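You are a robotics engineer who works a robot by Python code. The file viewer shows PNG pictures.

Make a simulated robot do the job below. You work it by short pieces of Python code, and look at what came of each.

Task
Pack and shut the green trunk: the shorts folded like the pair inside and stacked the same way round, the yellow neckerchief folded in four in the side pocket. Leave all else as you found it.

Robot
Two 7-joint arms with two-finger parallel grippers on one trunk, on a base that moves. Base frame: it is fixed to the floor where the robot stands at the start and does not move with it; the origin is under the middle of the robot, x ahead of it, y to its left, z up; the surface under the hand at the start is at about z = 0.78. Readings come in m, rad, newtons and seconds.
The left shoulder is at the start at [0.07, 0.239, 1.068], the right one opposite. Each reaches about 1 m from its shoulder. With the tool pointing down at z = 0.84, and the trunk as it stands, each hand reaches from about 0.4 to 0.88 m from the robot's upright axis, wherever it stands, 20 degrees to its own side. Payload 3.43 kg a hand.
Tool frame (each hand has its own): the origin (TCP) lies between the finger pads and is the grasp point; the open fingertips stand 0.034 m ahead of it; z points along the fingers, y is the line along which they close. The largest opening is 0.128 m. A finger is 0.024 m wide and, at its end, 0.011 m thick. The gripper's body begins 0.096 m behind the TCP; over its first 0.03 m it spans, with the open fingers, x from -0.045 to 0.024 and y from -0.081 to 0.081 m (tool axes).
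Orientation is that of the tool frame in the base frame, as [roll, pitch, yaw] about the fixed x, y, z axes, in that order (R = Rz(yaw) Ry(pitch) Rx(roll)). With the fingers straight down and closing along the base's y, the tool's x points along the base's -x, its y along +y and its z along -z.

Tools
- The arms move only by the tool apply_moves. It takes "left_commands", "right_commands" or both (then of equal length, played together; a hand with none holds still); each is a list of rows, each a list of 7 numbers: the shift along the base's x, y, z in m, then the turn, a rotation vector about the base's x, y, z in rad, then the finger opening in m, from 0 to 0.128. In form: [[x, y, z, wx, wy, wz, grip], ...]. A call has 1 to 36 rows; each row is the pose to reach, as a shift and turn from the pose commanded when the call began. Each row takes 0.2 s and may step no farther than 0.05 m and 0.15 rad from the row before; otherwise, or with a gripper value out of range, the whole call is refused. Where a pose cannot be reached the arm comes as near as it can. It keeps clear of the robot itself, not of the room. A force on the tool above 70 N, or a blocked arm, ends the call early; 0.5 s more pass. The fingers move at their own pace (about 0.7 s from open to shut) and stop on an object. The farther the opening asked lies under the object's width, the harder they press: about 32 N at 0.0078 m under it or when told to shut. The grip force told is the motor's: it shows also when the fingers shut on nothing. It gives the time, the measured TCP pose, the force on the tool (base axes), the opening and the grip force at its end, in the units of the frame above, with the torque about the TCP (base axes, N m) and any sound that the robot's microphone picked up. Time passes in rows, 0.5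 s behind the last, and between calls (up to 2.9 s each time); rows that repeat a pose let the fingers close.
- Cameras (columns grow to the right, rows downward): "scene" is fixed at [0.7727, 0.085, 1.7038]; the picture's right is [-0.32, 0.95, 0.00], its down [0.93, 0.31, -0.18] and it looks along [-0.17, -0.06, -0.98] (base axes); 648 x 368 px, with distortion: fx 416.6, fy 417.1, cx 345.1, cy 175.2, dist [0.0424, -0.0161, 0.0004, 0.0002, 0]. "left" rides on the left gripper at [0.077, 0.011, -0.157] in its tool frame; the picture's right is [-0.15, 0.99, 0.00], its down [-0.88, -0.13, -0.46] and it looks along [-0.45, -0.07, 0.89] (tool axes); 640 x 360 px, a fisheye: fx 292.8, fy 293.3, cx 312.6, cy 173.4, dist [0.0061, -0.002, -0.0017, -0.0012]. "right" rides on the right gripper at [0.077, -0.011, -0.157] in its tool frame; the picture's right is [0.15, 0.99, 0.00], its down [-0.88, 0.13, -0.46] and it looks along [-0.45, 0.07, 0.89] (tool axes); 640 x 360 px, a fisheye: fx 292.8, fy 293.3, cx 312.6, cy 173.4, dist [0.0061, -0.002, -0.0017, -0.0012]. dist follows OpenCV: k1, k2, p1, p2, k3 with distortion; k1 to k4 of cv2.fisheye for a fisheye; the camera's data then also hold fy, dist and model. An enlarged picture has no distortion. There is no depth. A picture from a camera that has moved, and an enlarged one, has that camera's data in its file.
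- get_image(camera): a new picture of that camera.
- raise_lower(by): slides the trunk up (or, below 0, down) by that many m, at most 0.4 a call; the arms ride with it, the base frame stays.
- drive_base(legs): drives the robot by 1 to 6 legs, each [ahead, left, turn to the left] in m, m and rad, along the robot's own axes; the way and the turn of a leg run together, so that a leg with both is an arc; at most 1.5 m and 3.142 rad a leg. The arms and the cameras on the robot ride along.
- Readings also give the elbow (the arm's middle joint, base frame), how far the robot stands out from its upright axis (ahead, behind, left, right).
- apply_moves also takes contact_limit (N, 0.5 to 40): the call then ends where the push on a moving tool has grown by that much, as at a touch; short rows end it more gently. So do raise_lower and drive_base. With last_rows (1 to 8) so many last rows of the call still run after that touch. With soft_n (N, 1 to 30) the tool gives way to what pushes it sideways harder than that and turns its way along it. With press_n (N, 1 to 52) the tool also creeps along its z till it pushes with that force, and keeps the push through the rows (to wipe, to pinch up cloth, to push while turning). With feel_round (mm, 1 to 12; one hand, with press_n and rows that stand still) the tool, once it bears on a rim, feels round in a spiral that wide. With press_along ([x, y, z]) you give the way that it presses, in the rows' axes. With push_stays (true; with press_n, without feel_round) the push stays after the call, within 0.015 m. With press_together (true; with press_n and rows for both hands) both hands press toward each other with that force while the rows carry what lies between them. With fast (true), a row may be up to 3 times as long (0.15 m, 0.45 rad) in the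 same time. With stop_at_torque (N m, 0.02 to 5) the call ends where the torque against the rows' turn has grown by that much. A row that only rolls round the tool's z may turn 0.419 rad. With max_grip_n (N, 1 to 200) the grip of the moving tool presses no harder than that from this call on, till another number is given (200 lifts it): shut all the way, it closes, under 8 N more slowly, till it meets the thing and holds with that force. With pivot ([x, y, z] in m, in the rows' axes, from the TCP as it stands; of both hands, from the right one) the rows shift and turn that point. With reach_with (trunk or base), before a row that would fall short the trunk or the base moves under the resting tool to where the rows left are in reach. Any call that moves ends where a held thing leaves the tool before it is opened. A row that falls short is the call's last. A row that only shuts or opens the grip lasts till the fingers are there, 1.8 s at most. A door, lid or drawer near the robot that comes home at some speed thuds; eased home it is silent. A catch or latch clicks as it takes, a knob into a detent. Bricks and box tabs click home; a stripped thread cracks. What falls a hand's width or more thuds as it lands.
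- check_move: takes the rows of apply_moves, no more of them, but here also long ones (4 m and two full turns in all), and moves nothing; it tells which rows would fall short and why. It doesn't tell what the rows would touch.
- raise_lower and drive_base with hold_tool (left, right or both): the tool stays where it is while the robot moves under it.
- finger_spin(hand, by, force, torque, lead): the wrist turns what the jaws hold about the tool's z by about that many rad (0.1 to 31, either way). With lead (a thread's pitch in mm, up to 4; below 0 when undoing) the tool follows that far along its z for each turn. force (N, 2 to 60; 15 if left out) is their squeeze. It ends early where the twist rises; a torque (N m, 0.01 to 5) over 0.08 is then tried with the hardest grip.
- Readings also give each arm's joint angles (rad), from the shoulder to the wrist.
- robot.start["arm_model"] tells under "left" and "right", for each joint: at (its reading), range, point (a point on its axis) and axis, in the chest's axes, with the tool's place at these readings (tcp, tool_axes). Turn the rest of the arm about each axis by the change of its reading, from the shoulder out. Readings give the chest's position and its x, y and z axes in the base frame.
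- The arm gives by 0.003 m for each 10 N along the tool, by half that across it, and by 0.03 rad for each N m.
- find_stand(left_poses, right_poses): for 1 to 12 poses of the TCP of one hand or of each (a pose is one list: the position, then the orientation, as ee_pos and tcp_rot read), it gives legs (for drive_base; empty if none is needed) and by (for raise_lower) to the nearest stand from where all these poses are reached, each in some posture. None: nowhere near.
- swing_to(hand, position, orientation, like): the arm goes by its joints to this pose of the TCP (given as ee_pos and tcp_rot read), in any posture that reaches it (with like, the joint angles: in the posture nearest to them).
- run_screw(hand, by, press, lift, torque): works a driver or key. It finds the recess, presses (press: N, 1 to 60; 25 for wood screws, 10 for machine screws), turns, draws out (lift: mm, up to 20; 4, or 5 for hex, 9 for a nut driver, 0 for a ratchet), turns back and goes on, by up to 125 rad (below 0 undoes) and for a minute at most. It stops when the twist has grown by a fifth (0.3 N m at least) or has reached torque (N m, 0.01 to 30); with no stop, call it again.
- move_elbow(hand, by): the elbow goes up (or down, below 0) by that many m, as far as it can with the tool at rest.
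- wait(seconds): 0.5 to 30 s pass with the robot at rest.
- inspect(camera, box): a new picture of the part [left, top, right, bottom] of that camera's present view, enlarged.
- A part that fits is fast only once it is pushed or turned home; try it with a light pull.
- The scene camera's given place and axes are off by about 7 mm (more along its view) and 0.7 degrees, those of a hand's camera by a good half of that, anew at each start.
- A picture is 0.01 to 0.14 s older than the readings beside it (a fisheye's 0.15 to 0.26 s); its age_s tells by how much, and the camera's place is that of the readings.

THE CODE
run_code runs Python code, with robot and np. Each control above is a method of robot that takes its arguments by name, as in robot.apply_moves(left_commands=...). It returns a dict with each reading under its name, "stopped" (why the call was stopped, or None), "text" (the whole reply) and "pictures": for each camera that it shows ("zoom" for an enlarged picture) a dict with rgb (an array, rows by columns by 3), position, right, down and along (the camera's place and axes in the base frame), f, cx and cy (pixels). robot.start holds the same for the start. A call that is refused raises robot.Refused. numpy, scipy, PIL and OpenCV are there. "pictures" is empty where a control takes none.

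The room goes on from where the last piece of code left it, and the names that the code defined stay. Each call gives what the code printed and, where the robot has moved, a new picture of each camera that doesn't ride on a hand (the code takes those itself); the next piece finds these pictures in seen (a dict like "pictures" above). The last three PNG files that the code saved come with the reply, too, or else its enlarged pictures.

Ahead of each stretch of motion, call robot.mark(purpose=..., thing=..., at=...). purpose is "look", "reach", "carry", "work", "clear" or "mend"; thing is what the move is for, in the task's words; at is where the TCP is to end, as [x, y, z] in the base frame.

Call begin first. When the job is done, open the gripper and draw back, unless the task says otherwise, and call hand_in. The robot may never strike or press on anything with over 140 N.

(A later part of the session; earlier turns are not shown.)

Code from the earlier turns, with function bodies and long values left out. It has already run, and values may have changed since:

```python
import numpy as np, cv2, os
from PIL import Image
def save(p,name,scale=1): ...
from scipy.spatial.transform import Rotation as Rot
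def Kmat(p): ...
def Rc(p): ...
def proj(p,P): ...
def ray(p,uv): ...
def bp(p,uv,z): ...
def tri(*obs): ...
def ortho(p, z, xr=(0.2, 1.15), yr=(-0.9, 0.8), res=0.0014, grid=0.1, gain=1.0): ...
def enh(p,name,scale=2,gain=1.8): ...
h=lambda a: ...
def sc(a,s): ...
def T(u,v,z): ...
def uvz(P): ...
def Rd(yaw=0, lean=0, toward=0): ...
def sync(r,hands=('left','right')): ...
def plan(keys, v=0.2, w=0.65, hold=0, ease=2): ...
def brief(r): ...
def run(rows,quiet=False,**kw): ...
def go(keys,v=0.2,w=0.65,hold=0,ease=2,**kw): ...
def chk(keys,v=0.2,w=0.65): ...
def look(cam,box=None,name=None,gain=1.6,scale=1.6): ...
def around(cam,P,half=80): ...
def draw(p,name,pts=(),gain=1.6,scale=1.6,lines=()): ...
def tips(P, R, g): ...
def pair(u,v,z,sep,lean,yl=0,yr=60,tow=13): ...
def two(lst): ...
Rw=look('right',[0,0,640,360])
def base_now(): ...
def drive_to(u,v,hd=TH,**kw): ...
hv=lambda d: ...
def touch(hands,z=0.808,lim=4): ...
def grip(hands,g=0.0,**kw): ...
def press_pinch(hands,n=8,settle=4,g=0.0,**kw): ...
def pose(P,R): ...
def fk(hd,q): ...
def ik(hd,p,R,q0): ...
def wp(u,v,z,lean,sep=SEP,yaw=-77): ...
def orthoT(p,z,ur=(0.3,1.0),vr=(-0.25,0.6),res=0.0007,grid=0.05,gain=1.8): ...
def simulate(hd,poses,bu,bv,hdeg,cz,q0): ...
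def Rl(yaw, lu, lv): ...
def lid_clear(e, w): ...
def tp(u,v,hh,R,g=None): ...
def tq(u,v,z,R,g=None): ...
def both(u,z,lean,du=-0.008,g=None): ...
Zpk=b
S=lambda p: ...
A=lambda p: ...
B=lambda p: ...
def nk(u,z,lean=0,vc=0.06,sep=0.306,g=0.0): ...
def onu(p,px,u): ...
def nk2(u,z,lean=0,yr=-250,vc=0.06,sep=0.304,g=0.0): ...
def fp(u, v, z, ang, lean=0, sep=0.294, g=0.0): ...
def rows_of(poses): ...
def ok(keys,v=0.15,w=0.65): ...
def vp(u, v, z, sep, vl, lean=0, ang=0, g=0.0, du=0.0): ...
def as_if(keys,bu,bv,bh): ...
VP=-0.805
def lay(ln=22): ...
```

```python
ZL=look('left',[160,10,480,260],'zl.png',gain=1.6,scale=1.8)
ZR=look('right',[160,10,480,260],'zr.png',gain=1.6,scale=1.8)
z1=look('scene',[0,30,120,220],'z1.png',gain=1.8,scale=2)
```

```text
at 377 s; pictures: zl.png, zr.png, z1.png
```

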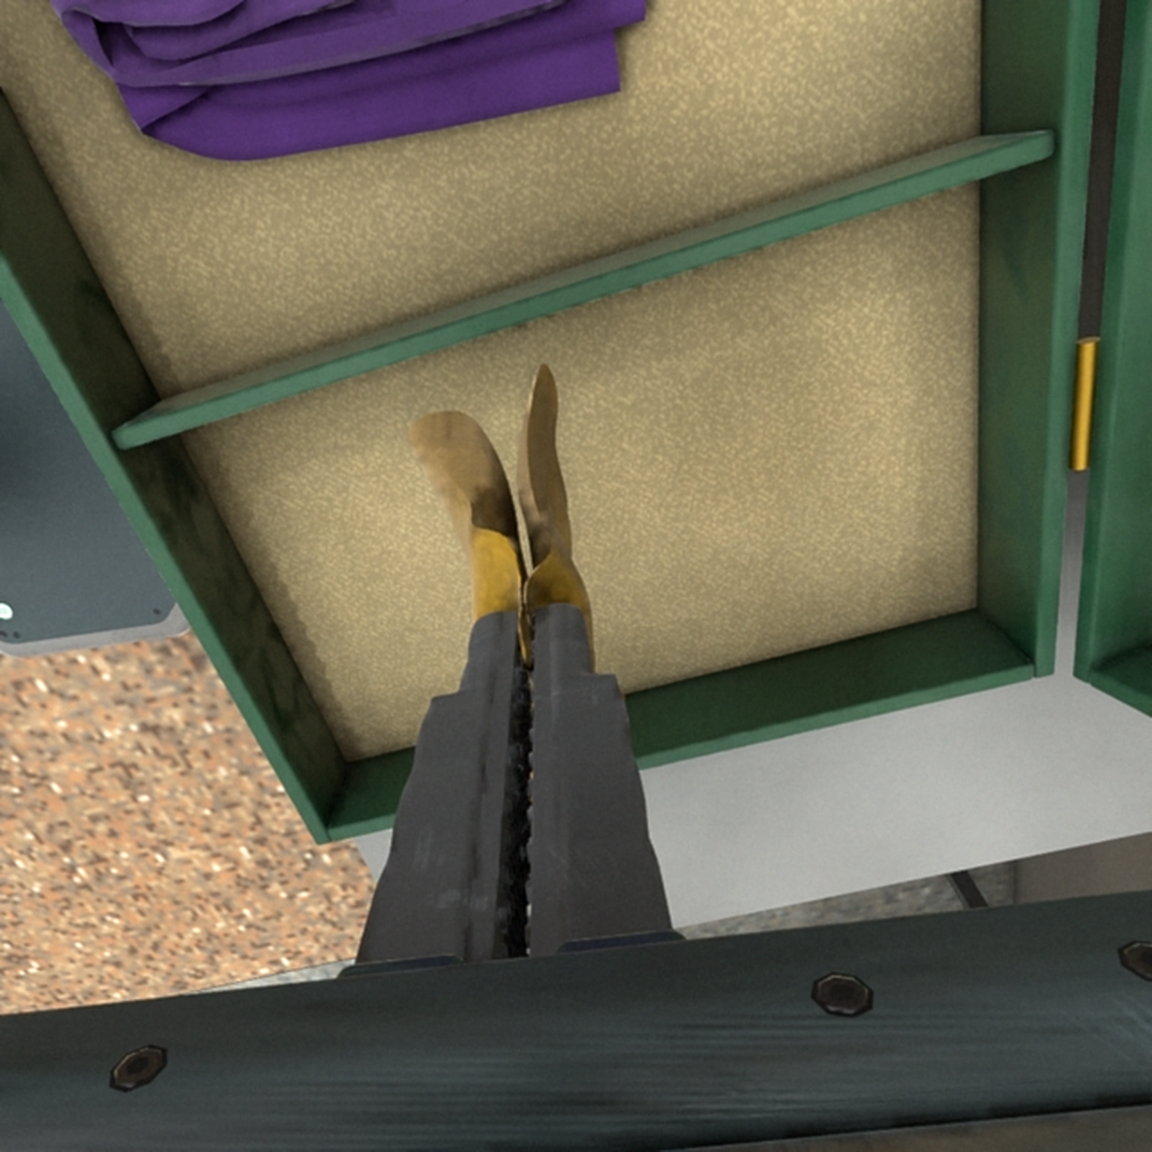

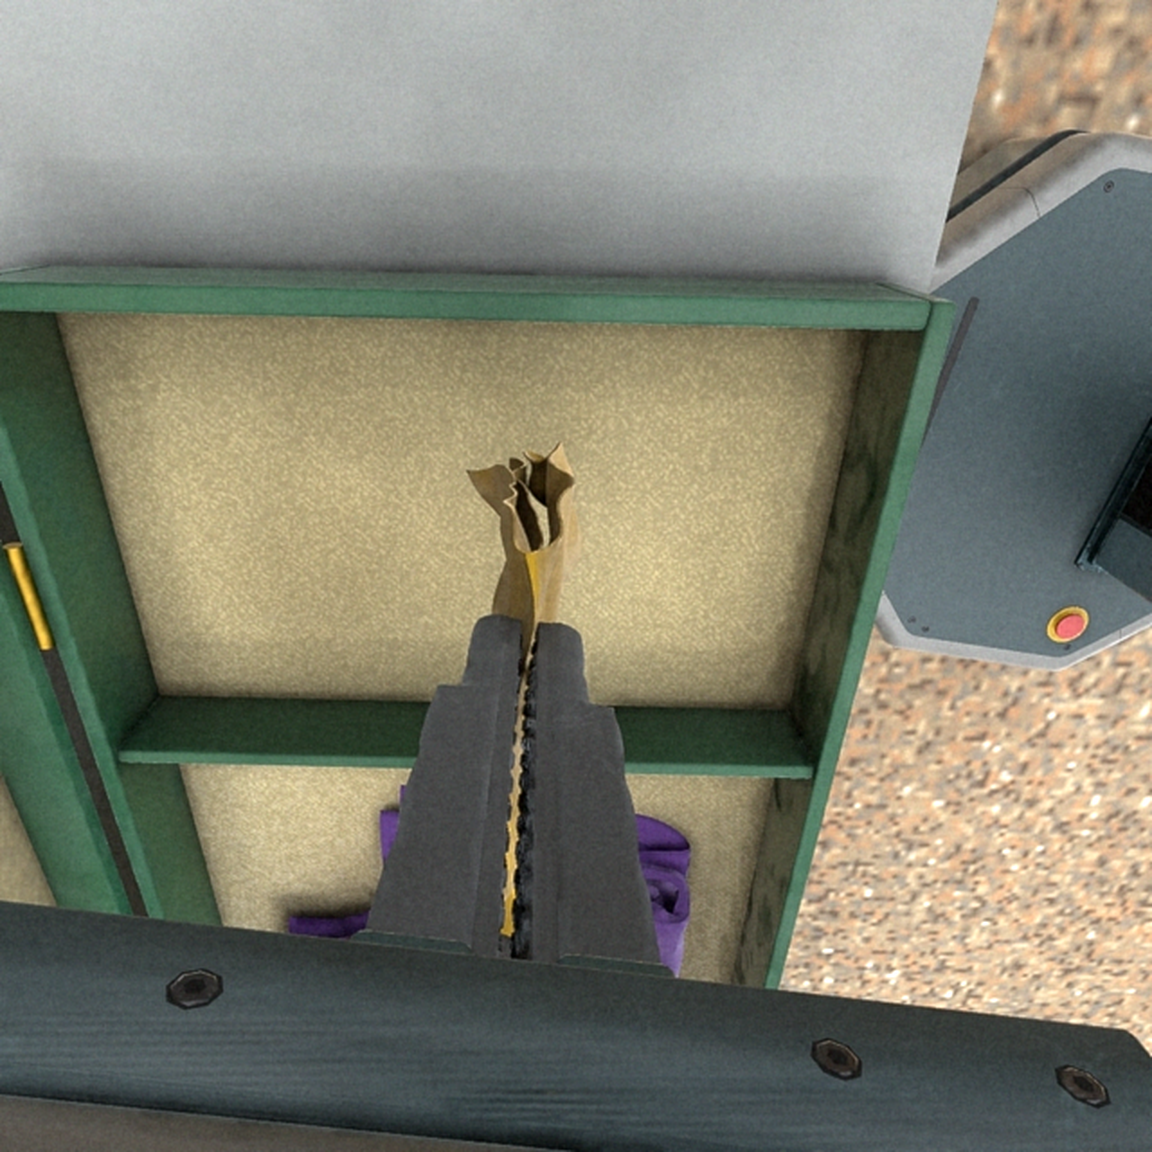

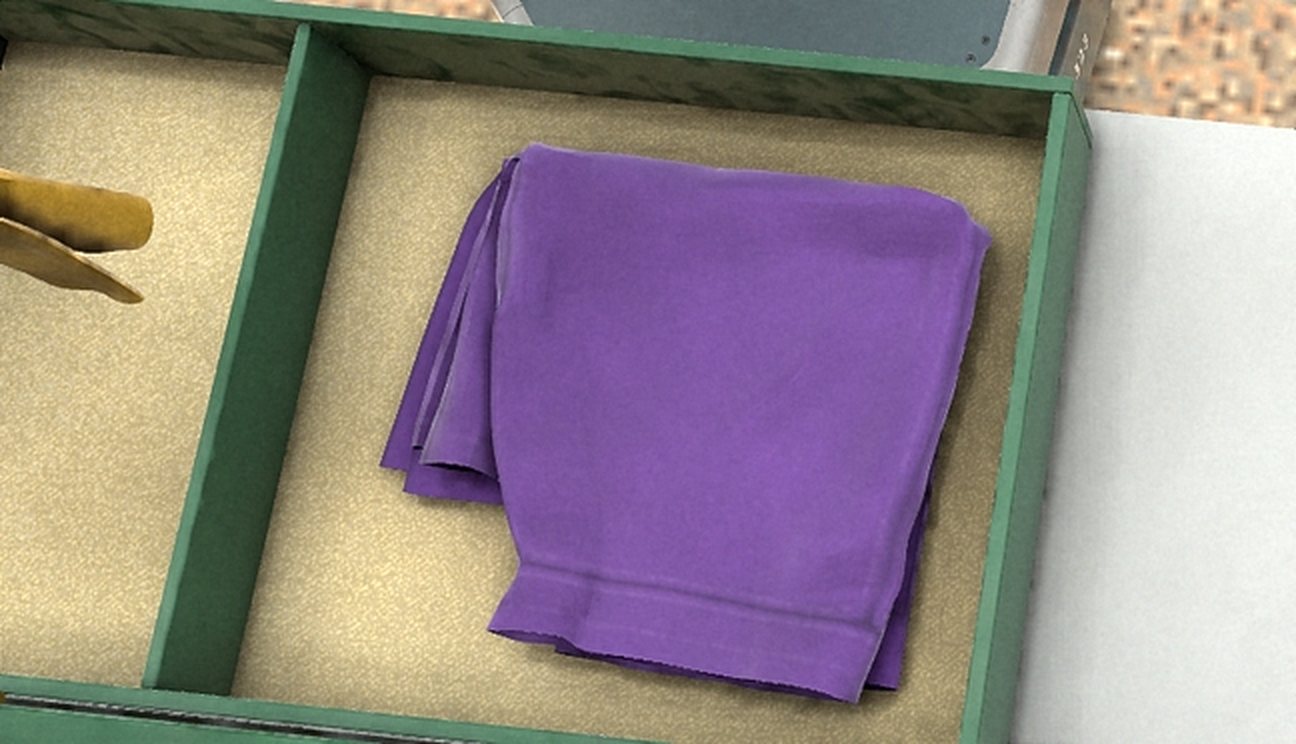

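```python
s=1.8
for n,a_,b_ in [('div front top, pocket side',(122,450),(812,766)),('div back top, pocket side',(1052,158),(118,752)),('right wall front top inner',(328,829),(922,330)),('outer front right',(316,843),(952,303)),('hinge1',(1079,470),(12,545)),('hinge2',(1089,338),(46,648))]:
    X,e=tri((ZL,sc(a_,s)),(ZR,sc(b_,s))); print(n,uvz(X),np.round(e,4))
for n,p,px,z in [('floor right front',ZL,(347,762),0.79),('floor right back',ZL,(976,609),0.79),('rim right back inner',ZL,(1034,663),0.862),('floor div front',ZR,(789,711),0.79),('floor div back',ZR,(159,696),0.79)]:
    print(n,uvz(bp(p,sc(px,s),z)),uvz(bp(p,sc(px,s),z+0.005)))
X,e=tri((ZL,sc((544,364),s)),(z1,sc((143,299),2))); print('hem far-left',uvz(X),e)
X,e=tri((ZL,sc((440,412),s)),(z1,sc((153,215),2))); print('hem near-left',uvz(X),e)
for px in [(467,470),(560,443),(530,552)]: print([uvz(bp(ZR,sc(px,s),z)) for z in (0.89,1.04)])
```

```text
div front top, pocket side [ 0.3711 -0.7041  0.8472] [0.0038 0.0038]
div back top, pocket side [ 0.7386 -0.708   0.85  ] [0.0012 0.0012]
right wall front top inner [ 0.3699 -0.9147  0.8517] [0.0041 0.0041]
outer front right [ 0.359  -0.9237  0.8492] [0.005 0.005]
hinge1 [ 0.7507 -0.824   0.8577] [0.0016 0.0016]
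hinge2 [ 0.7527 -0.7721  0.8559] [0.0019 0.0019]
floor right front [ 0.3649 -0.914   0.79  ] [ 0.3672 -0.911   0.795 ]
floor right back [ 0.736  -0.9191  0.79  ] [ 0.7339 -0.916   0.795 ]
rim right back inner [ 0.7315 -0.9115  0.862 ] [ 0.7289 -0.9079  0.867 ]
floor div front [ 0.3736 -0.7044  0.79  ] [ 0.3753 -0.7075  0.795 ]
floor div back [ 0.7429 -0.7059  0.79  ] [ 0.7402 -0.709   0.795 ]
hem far-left [ 0.5507 -0.7086  0.9311] [0.002169781173227539, 0.002169781173227433]
hem near-left [ 0.5127 -0.7106  0.9365] [0.0015378358266478307, 0.0015378358266478556]
[array([ 0.5474, -0.8698,  0.89  ]), array([ 0.5323, -0.9129,  1.04  ])]
[array([ 0.5126, -0.8804,  0.89  ]), array([ 0.514 , -0.9185,  1.04  ])]
[array([ 0.5234, -0.8378,  0.89  ]), array([ 0.5197, -0.8961,  1.04  ])]
at 377 s; pictures: none, as the robot has not moved
```

```python
VP=-0.815
kA=[vp(0.63,VP,1.02,0.104,6,2),vp(0.665,VP,0.995,0.104,6,3),vp(0.665,VP,0.94,0.104,6,3)]
ln=22
kB=[vp(0.59,VP,0.898,0.104,6,ln*0.25),vp(0.522,VP,0.846,0.104,6,ln*0.55),vp(0.488,VP,0.819,0.104,6,ln*0.87),vp(0.476,VP,0.808,0.104,6,ln),vp(0.476,VP,0.808,0.104,6,ln)]
kC=[vp(0.46,VP,0.806,0.104,6,12,g=0.022),vp(0.425,VP,0.803,0.104,6,5,g=0.022),vp(0.42,VP,0.90,0.12,6,3,g=0.03)]
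if ok(two(kA+kB+kC),v=0.2):
    robot.mark(purpose='carry',thing='yellow neckerchief into the side pocket',at=list(T(0.465,VP,0.84)))
    r=go(two(kA),v=0.12,ease=3,hold=1)
    ZL=look('left',[200,10,440,220],'zl.png',gain=1.6,scale=1.5)
    ZR=look('right',[200,10,440,220],'zr.png',gain=1.6,scale=1.5)
```

```text
every row is in reach
t=379.8 stopped=None
 left pos [ 0.8173 -0.5912  0.9742] uvz [ 0.6634 -0.7599  0.9742] F [ 0.  -0.4 -0.3] w 0.0026 ff 31.8
 right pos [ 0.8423 -0.6999  0.9733] uvz [ 0.6633 -0.8714  0.9733] F [-0.1  0.7  0.7] w 0.0026 ff 31.9
 left joints allow a turn about the tool's z of: [2.443, -3.84] | right joints allow a turn about the tool's z of: [0.873, -5.236]
at 381 s; pictures: scene, zl.png, zr.png
```

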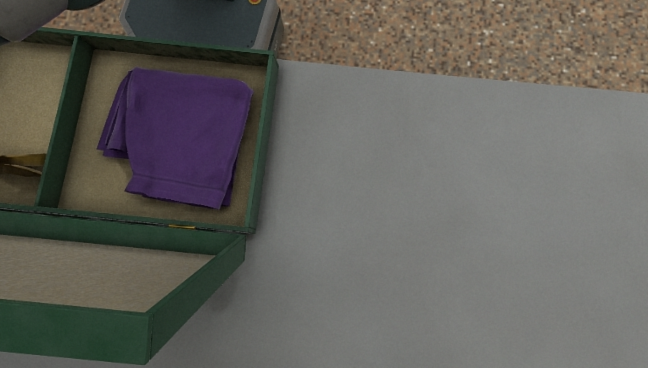

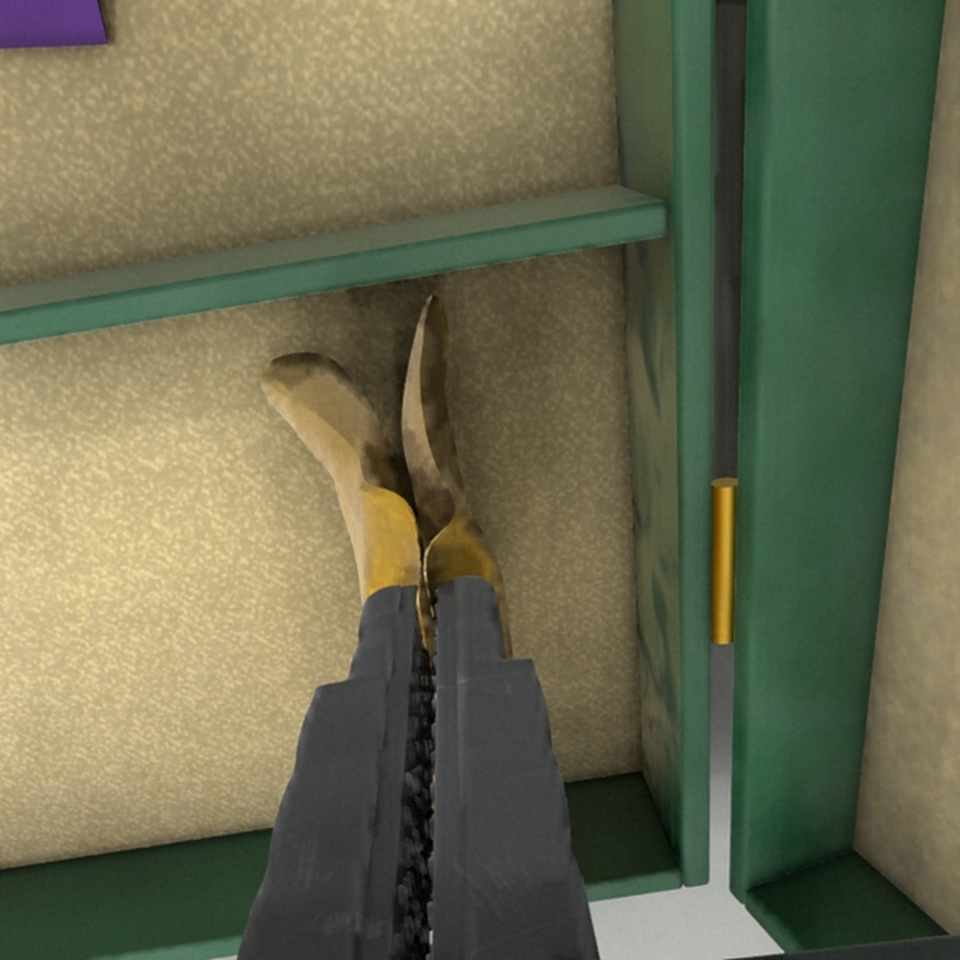

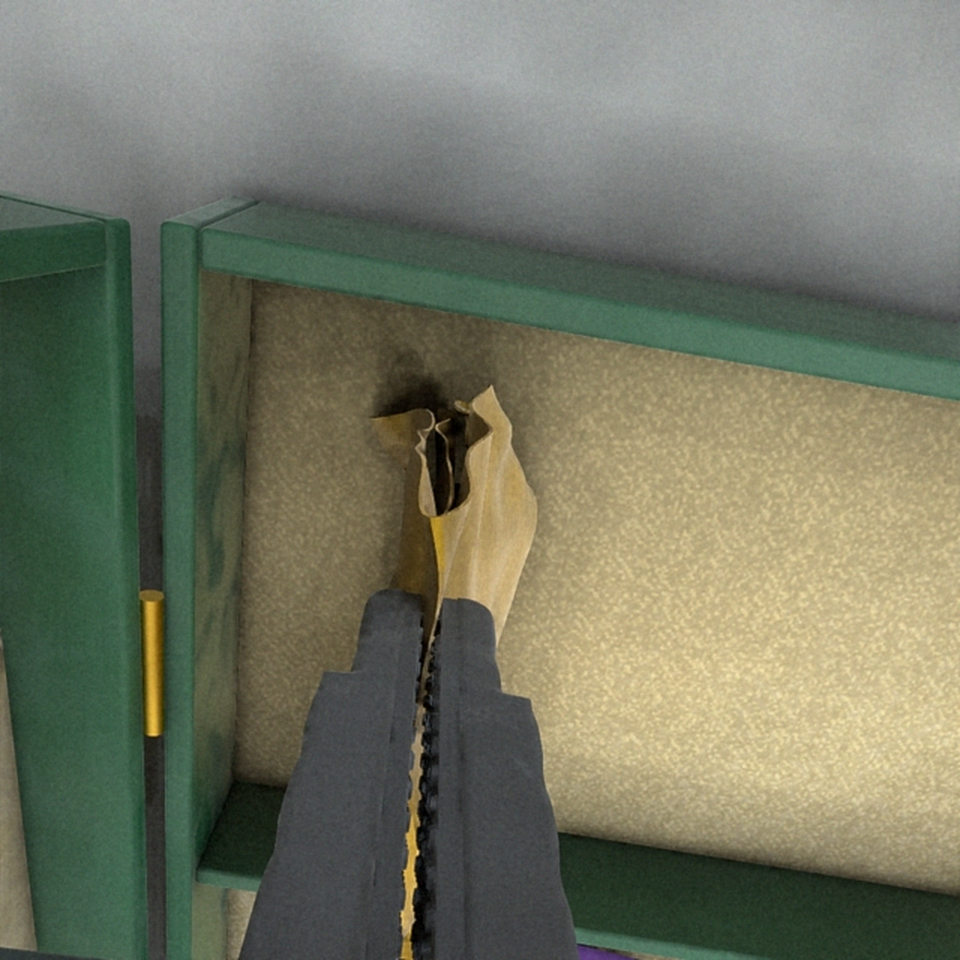

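```python
kB[0]=vp(0.588,VP,0.908,0.104,6,ln*0.25)
kB[1]=vp(0.520,VP,0.85,0.104,6,ln*0.55)
rw=rows_of(kB); c=robot.check_move(**rw); print(c['text'][:300])
if 'every row is in reach' in c['text']:
    r=run(rw,fast=True)
    ZL=look('left',[200,10,560,260],'zl.png',gain=1.6,scale=1.5)
    ZR=look('right',[80,10,440,260],'zr.png',gain=1.6,scale=1.5)
```

```text
every row is in reach
t=384.4 stopped=None
 left pos [ 0.6221 -0.6356  0.839 ] uvz [ 0.4632 -0.7593  0.839 ] F [ 0.4 -1.   0.1] w 0.0026 ff 31.7
 right pos [ 0.6468 -0.7452  0.8398] uvz [ 0.4626 -0.8716  0.8398] F [-0.6  1.3 -0.6] w 0.0026 ff 32.1
 left joints allow a turn about the tool's z of: [3.665, -2.967] | right joints allow a turn about the tool's z of: [0.0, -6.283]
at 384 s; pictures: scene, zl.png, zr.png
```

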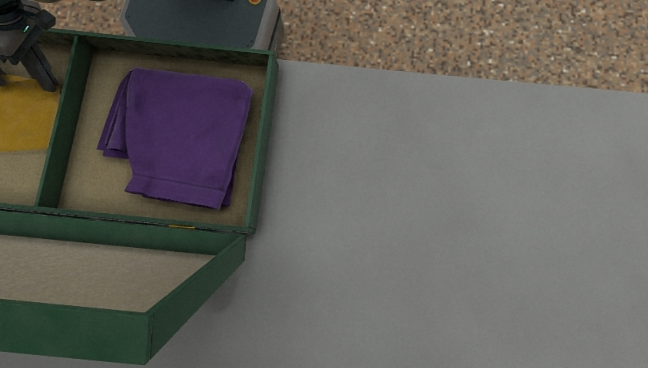

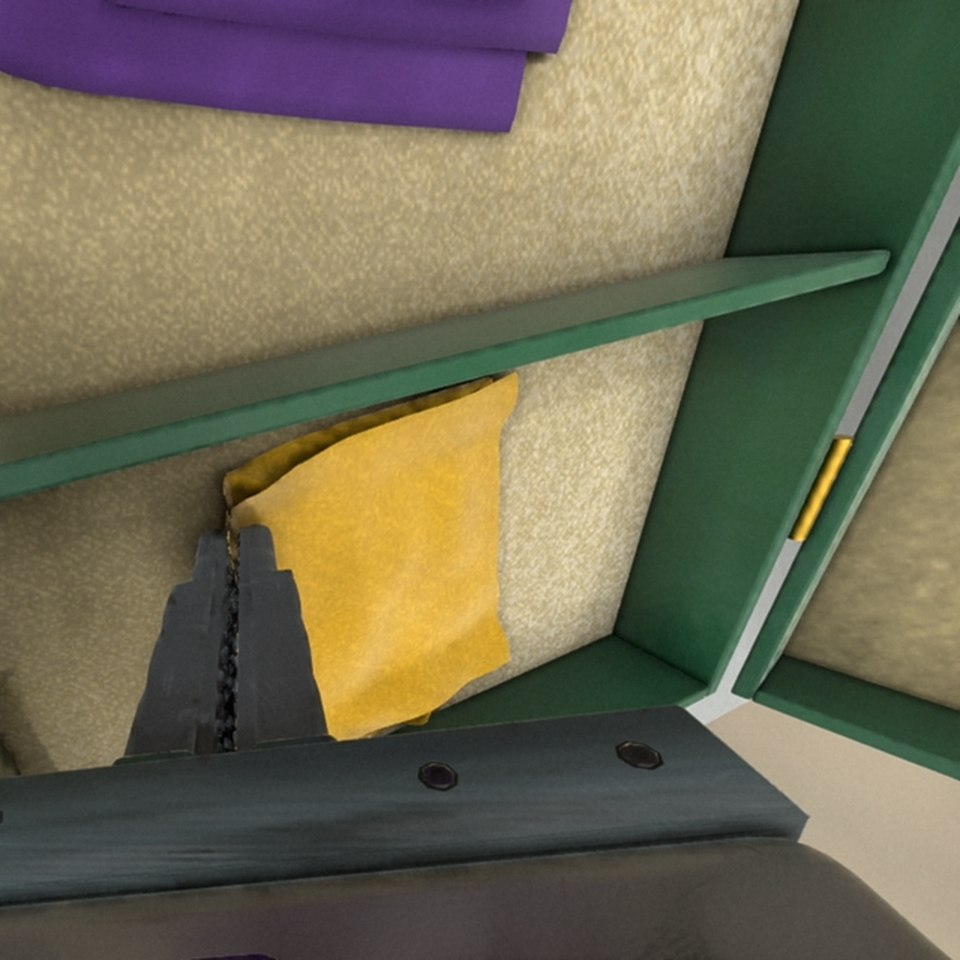

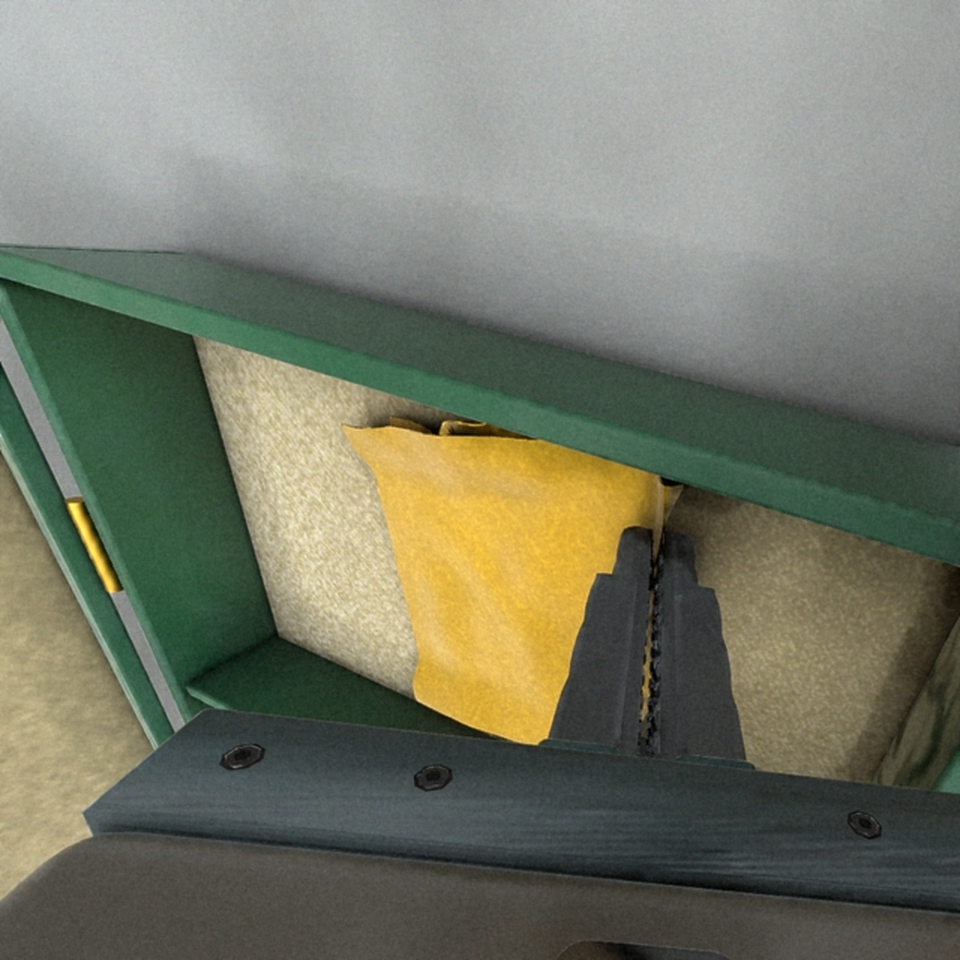

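```python
for n,px in [('F',(343,427)),('c2',(390,418)),('c3',(440,422)),('farleft',(415,695))]: print(n,uvz(bp(ZR,sc(px,1.5),0.798)))
for n,px in [('farleft',(516,373)),('F',(510,658)),('c',(428,718)),('nearleft',(224,475))]: print(n,uvz(bp(ZL,sc(px,1.5),0.798)))
z2=look('right',around('right',T(0.60,-0.895,0.798),28),'z2.png',gain=1.5,scale=1.5)
z3=look('left',around('left',T(0.58,-0.73,0.798),40),'z3.png',gain=1.5,scale=1.5)
z1=look('scene',[0,60,80,170],'z1.png',gain=1.8,scale=1.6)
```

```text
F [ 0.6425 -0.8721  0.798 ]
c2 [ 0.6135 -0.8832  0.798 ]
c3 [ 0.5863 -0.8881  0.798 ]
farleft [ 0.6201 -0.7182  0.798 ]
farleft [ 0.6111 -0.724   0.798 ]
F [ 0.634  -0.8893  0.798 ]
c [ 0.5754 -0.9086  0.798 ]
nearleft [ 0.4762 -0.7317  0.798 ]
at 384 s; pictures: z2.png, z3.png, z1.png
```

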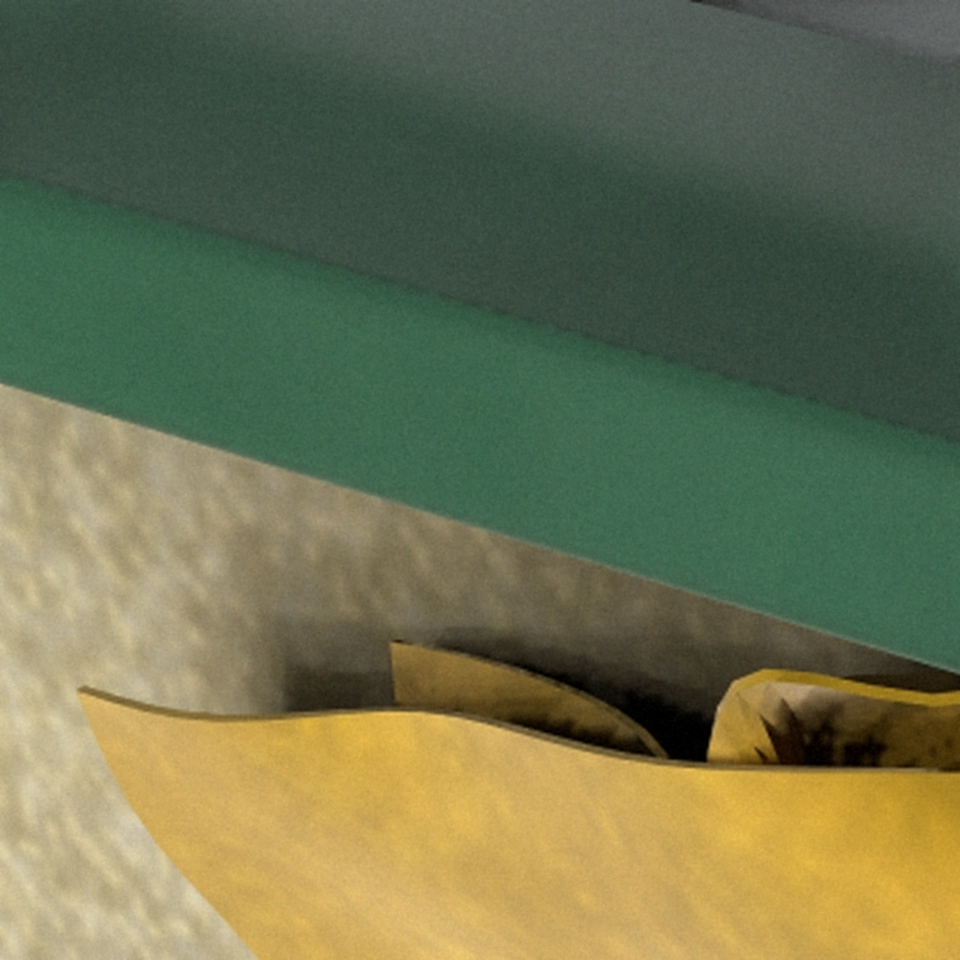

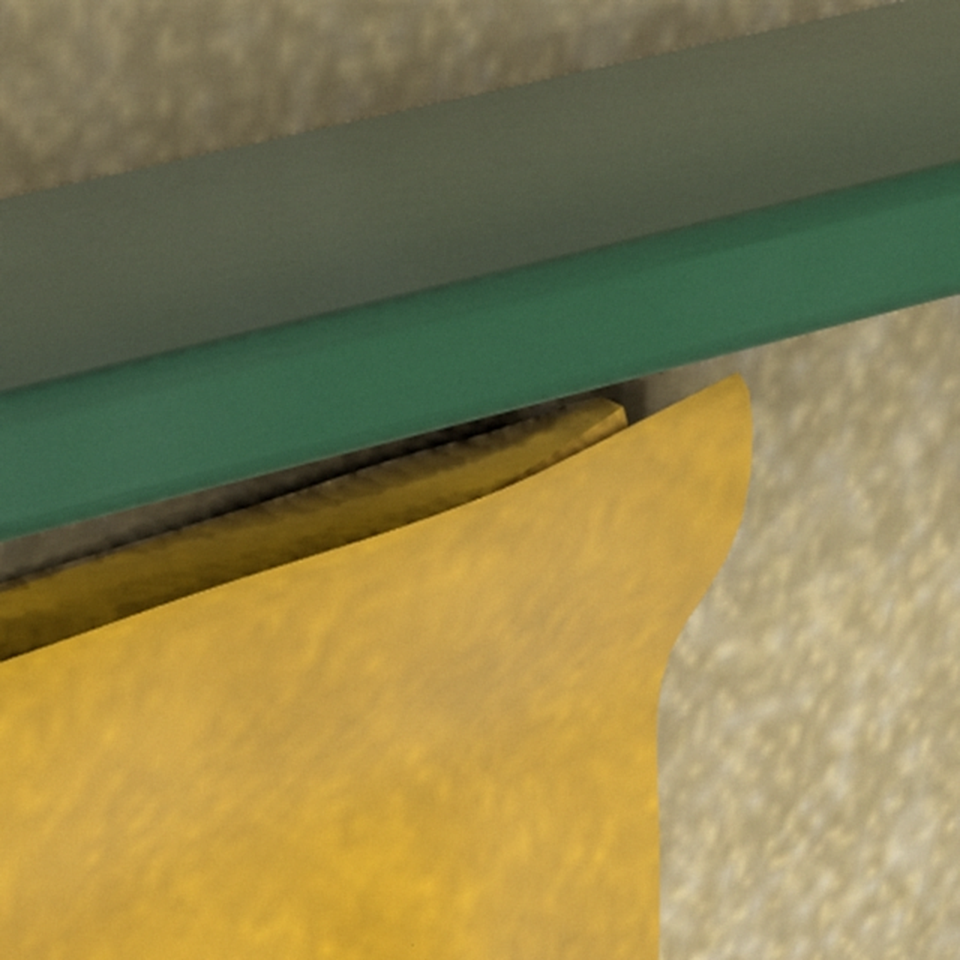

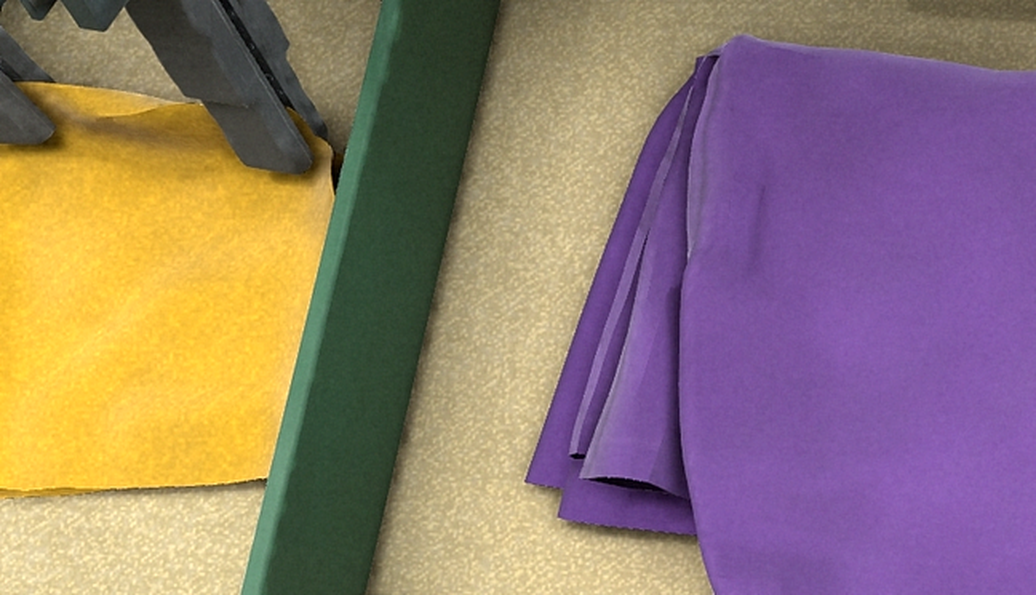

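```python
kC=[vp(0.462,VP,0.805,0.104,6,13,g=0.022),vp(0.44,VP,0.801,0.104,6,7,g=0.022),vp(0.418,VP,0.803,0.104,6,4,g=0.022),vp(0.42,VP,0.88,0.11,6,3,g=0.022),vp(0.47,VP,0.96,0.15,4,0,g=0.03)]
if ok(two(kC),v=0.09):
    robot.mark(purpose='clear',thing='yellow neckerchief in the side pocket',at=list(T(0.47,VP,0.99)))
    grip(['left','right'],0.022,quiet=True)
    r=go(two(kC),v=0.09,ease=1)
    ZL=look('left',[200,10,560,260],'zl.png',gain=1.6,scale=1.5)
    ZR=look('right',[80,10,440,260],'zr.png',gain=1.6,scale=1.5)
    z1=look('scene',[0,50,80,170],'z1.png',gain=1.8,scale=1.6)
```

```text
every row is in reach
t=388.6 stopped=None
 left pos [ 0.623  -0.6128  0.9939] uvz [ 0.4692 -0.7372  0.9939] F [-0.2  0.  -0.3] w 0.0286 ff 0.1
 right pos [ 0.6583 -0.7651  0.9942] uvz [ 0.4693 -0.8936  0.9942] F [-0.6  0.4  0. ] w 0.0286 ff 0.1
 left joints allow a turn about the tool's z of: [2.967, -3.665] | right joints allow a turn about the tool's z of: [0.349, -5.76]
at 389 s; pictures: scene, zl.png, zr.png, z1.png
```

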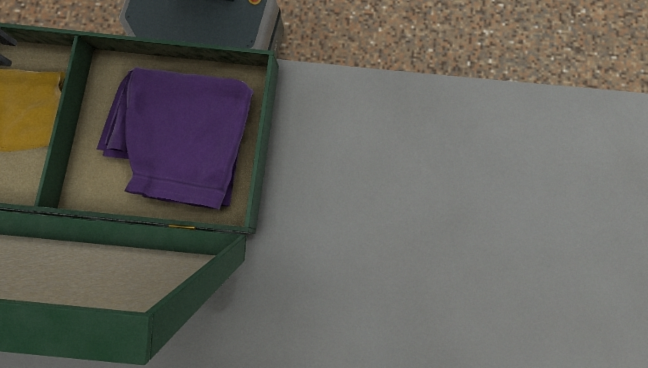

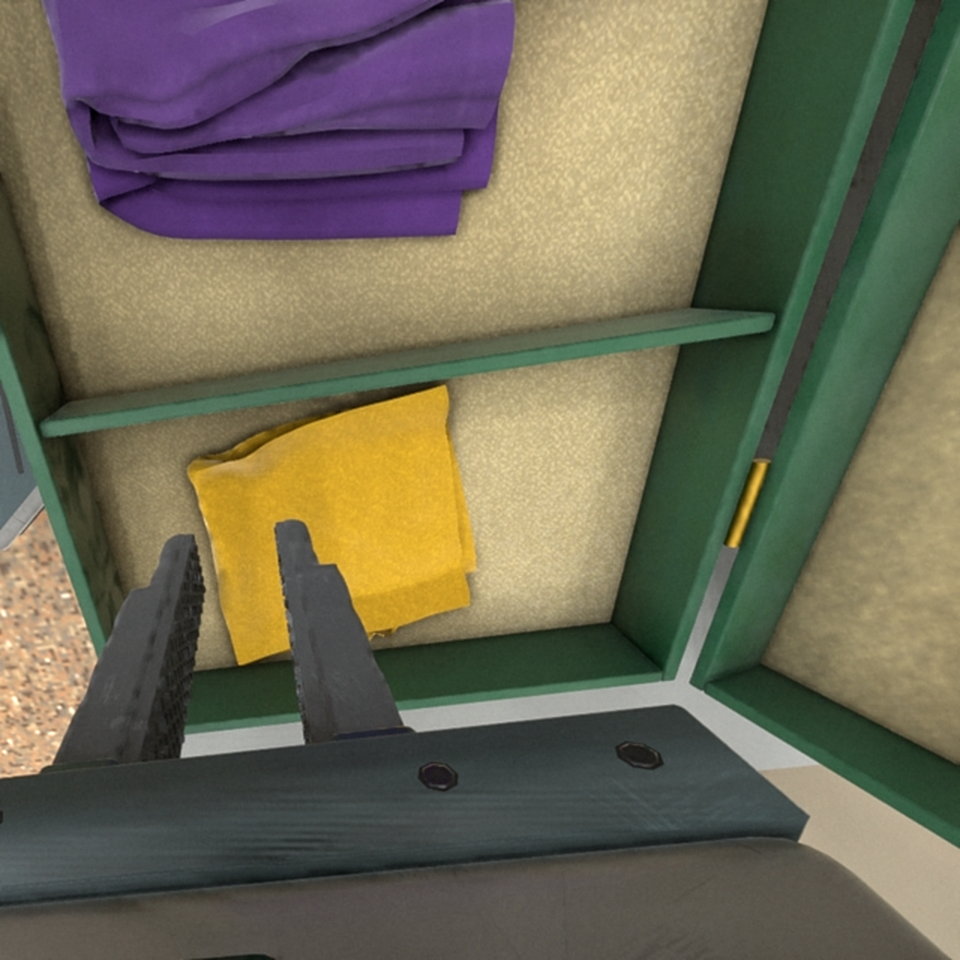

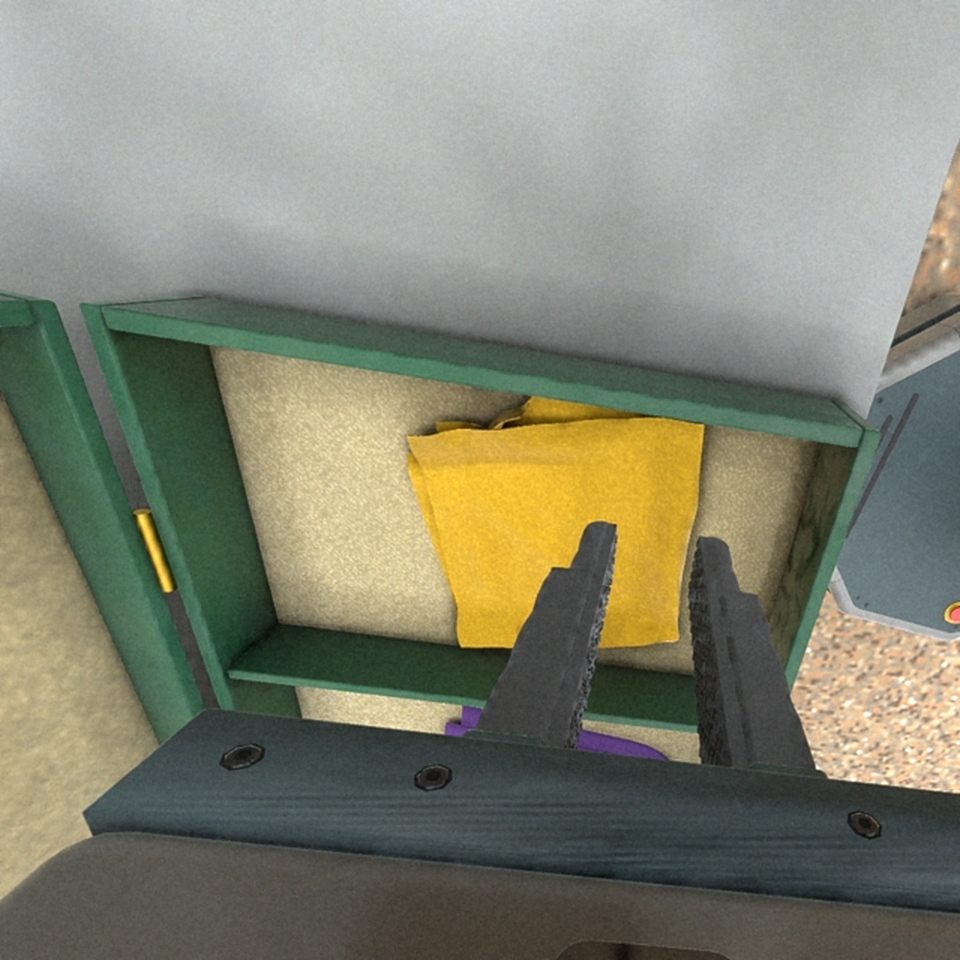

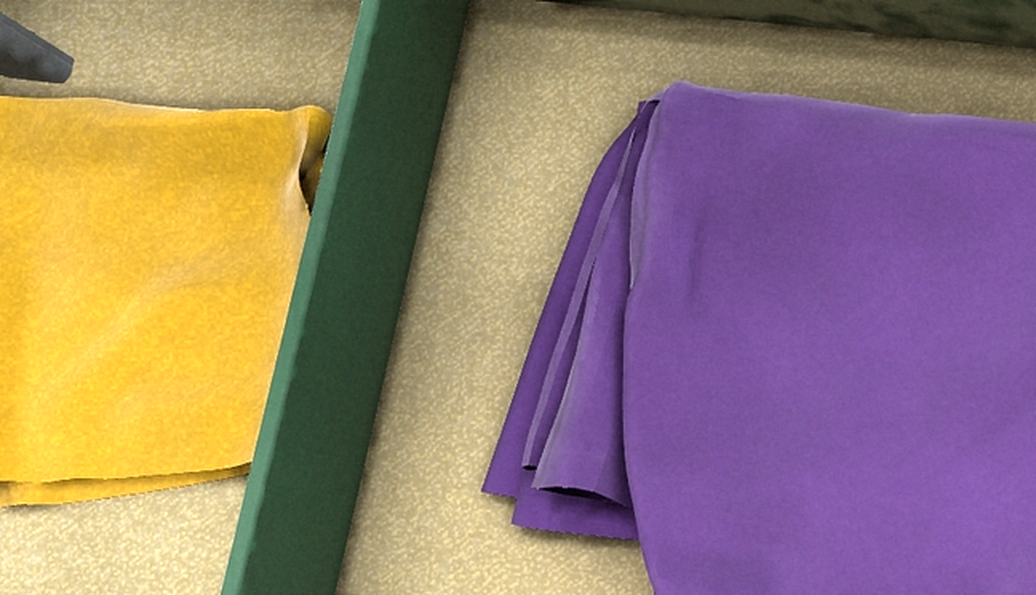

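```python
a=orthoT(ZL,0.795,ur=(0.38,0.70),vr=(-0.94,-0.68),res=0.0004,gain=1.5,grid=0.02); b=orthoT(ZR,0.795,ur=(0.38,0.70),vr=(-0.94,-0.68),res=0.0004,gain=1.5,grid=0.02)
Image.fromarray(np.hstack([a,b])).save('o.png')
z2=look('right',around('right',T(0.59,-0.885,0.798),24),'z2.png',gain=1.5,scale=1.5)
WR=look('right',[0,0,640,360],'wr.png',gain=1.4,scale=1.6)
```

```text
at 389 s; pictures: o.png, z2.png, wr.png
```

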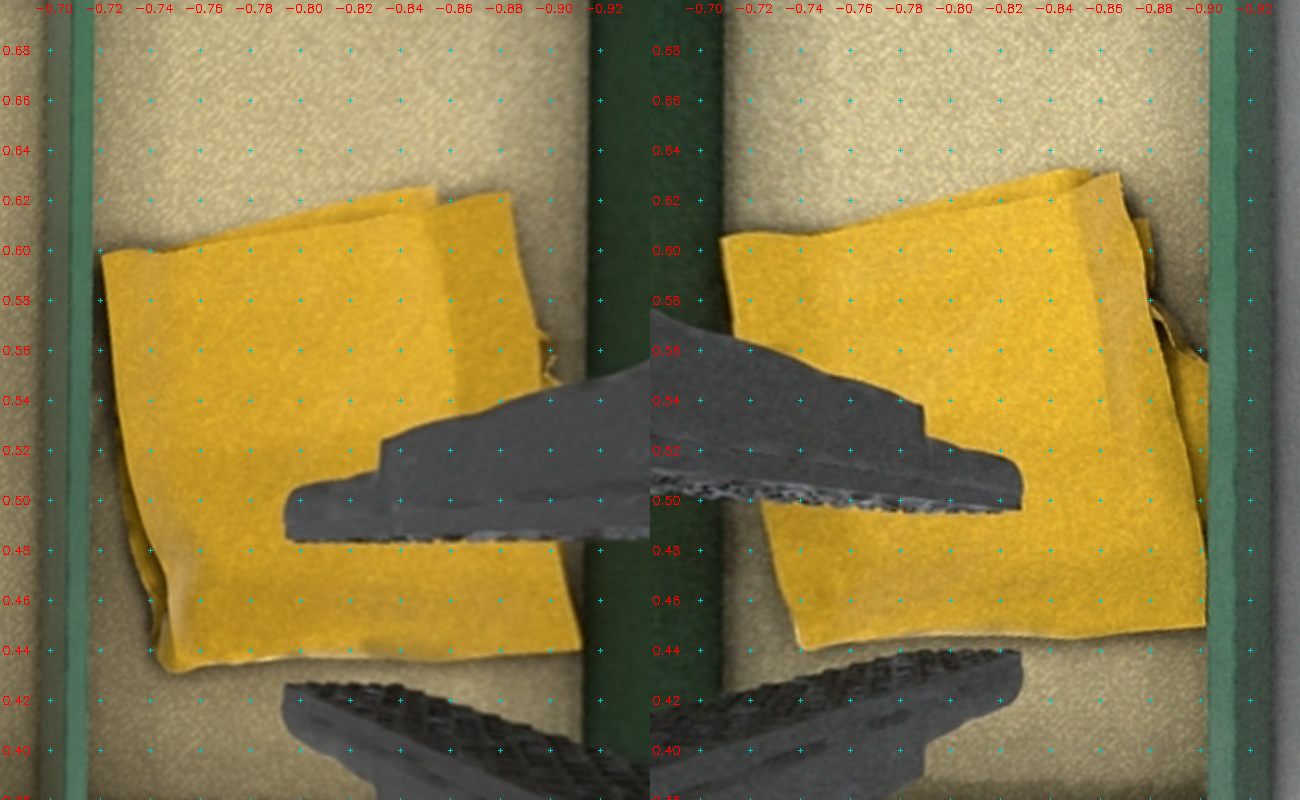

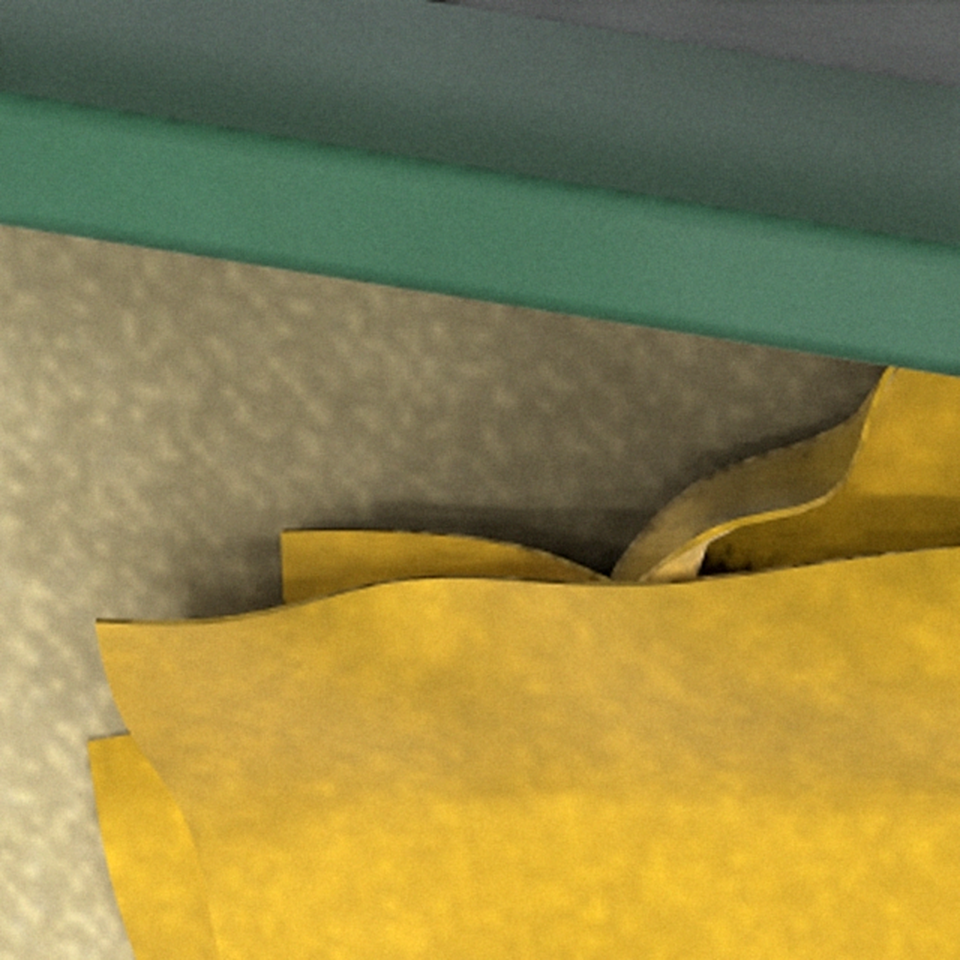

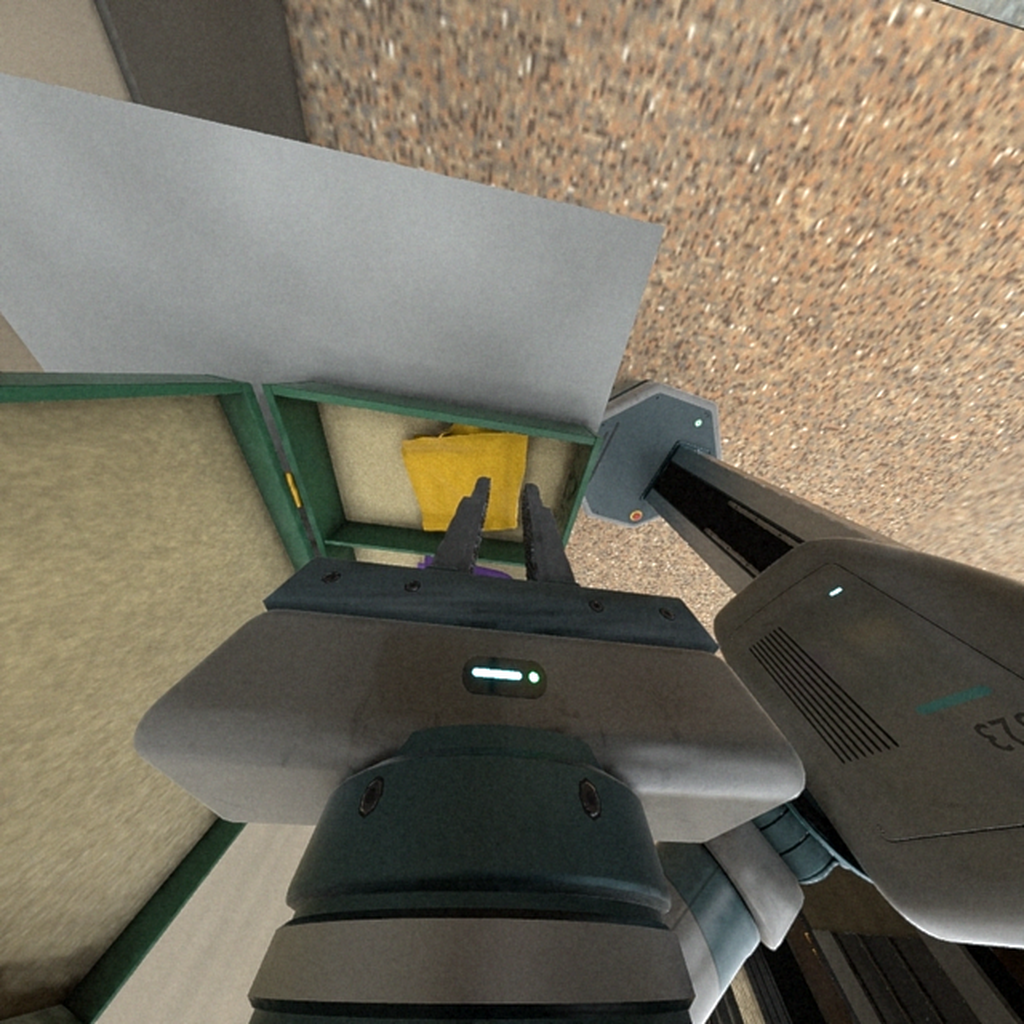

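```python
print(robot.start['arm_model']['left']['range'],robot.start['arm_model']['right']['range'])
WL=look('left',[400,150,640,360],'wl.png',gain=1.4,scale=1.4)
enh(Rw,'rw.png',scale=1.4,gain=1.5)
enh(Zpk,'zpk.png',scale=1.4,gain=1.5)
```

```text
[[-1.15192, 2.96706], [-0.40143, 2.56563], [-2.56563, 2.56563], [0.03491, 2.51327], [-2.86234, 2.86234], [-2.00713, 2.00713], [-3.00197, 3.00197]] [[-1.15192, 2.96706], [-0.40143, 2.56563], [-2.56563, 2.56563], [0.03491, 2.51327], [-2.86234, 2.86234], [-2.00713, 2.00713], [-3.00197, 3.00197]]
at 389 s; pictures: wl.png, rw.png, zpk.png
```

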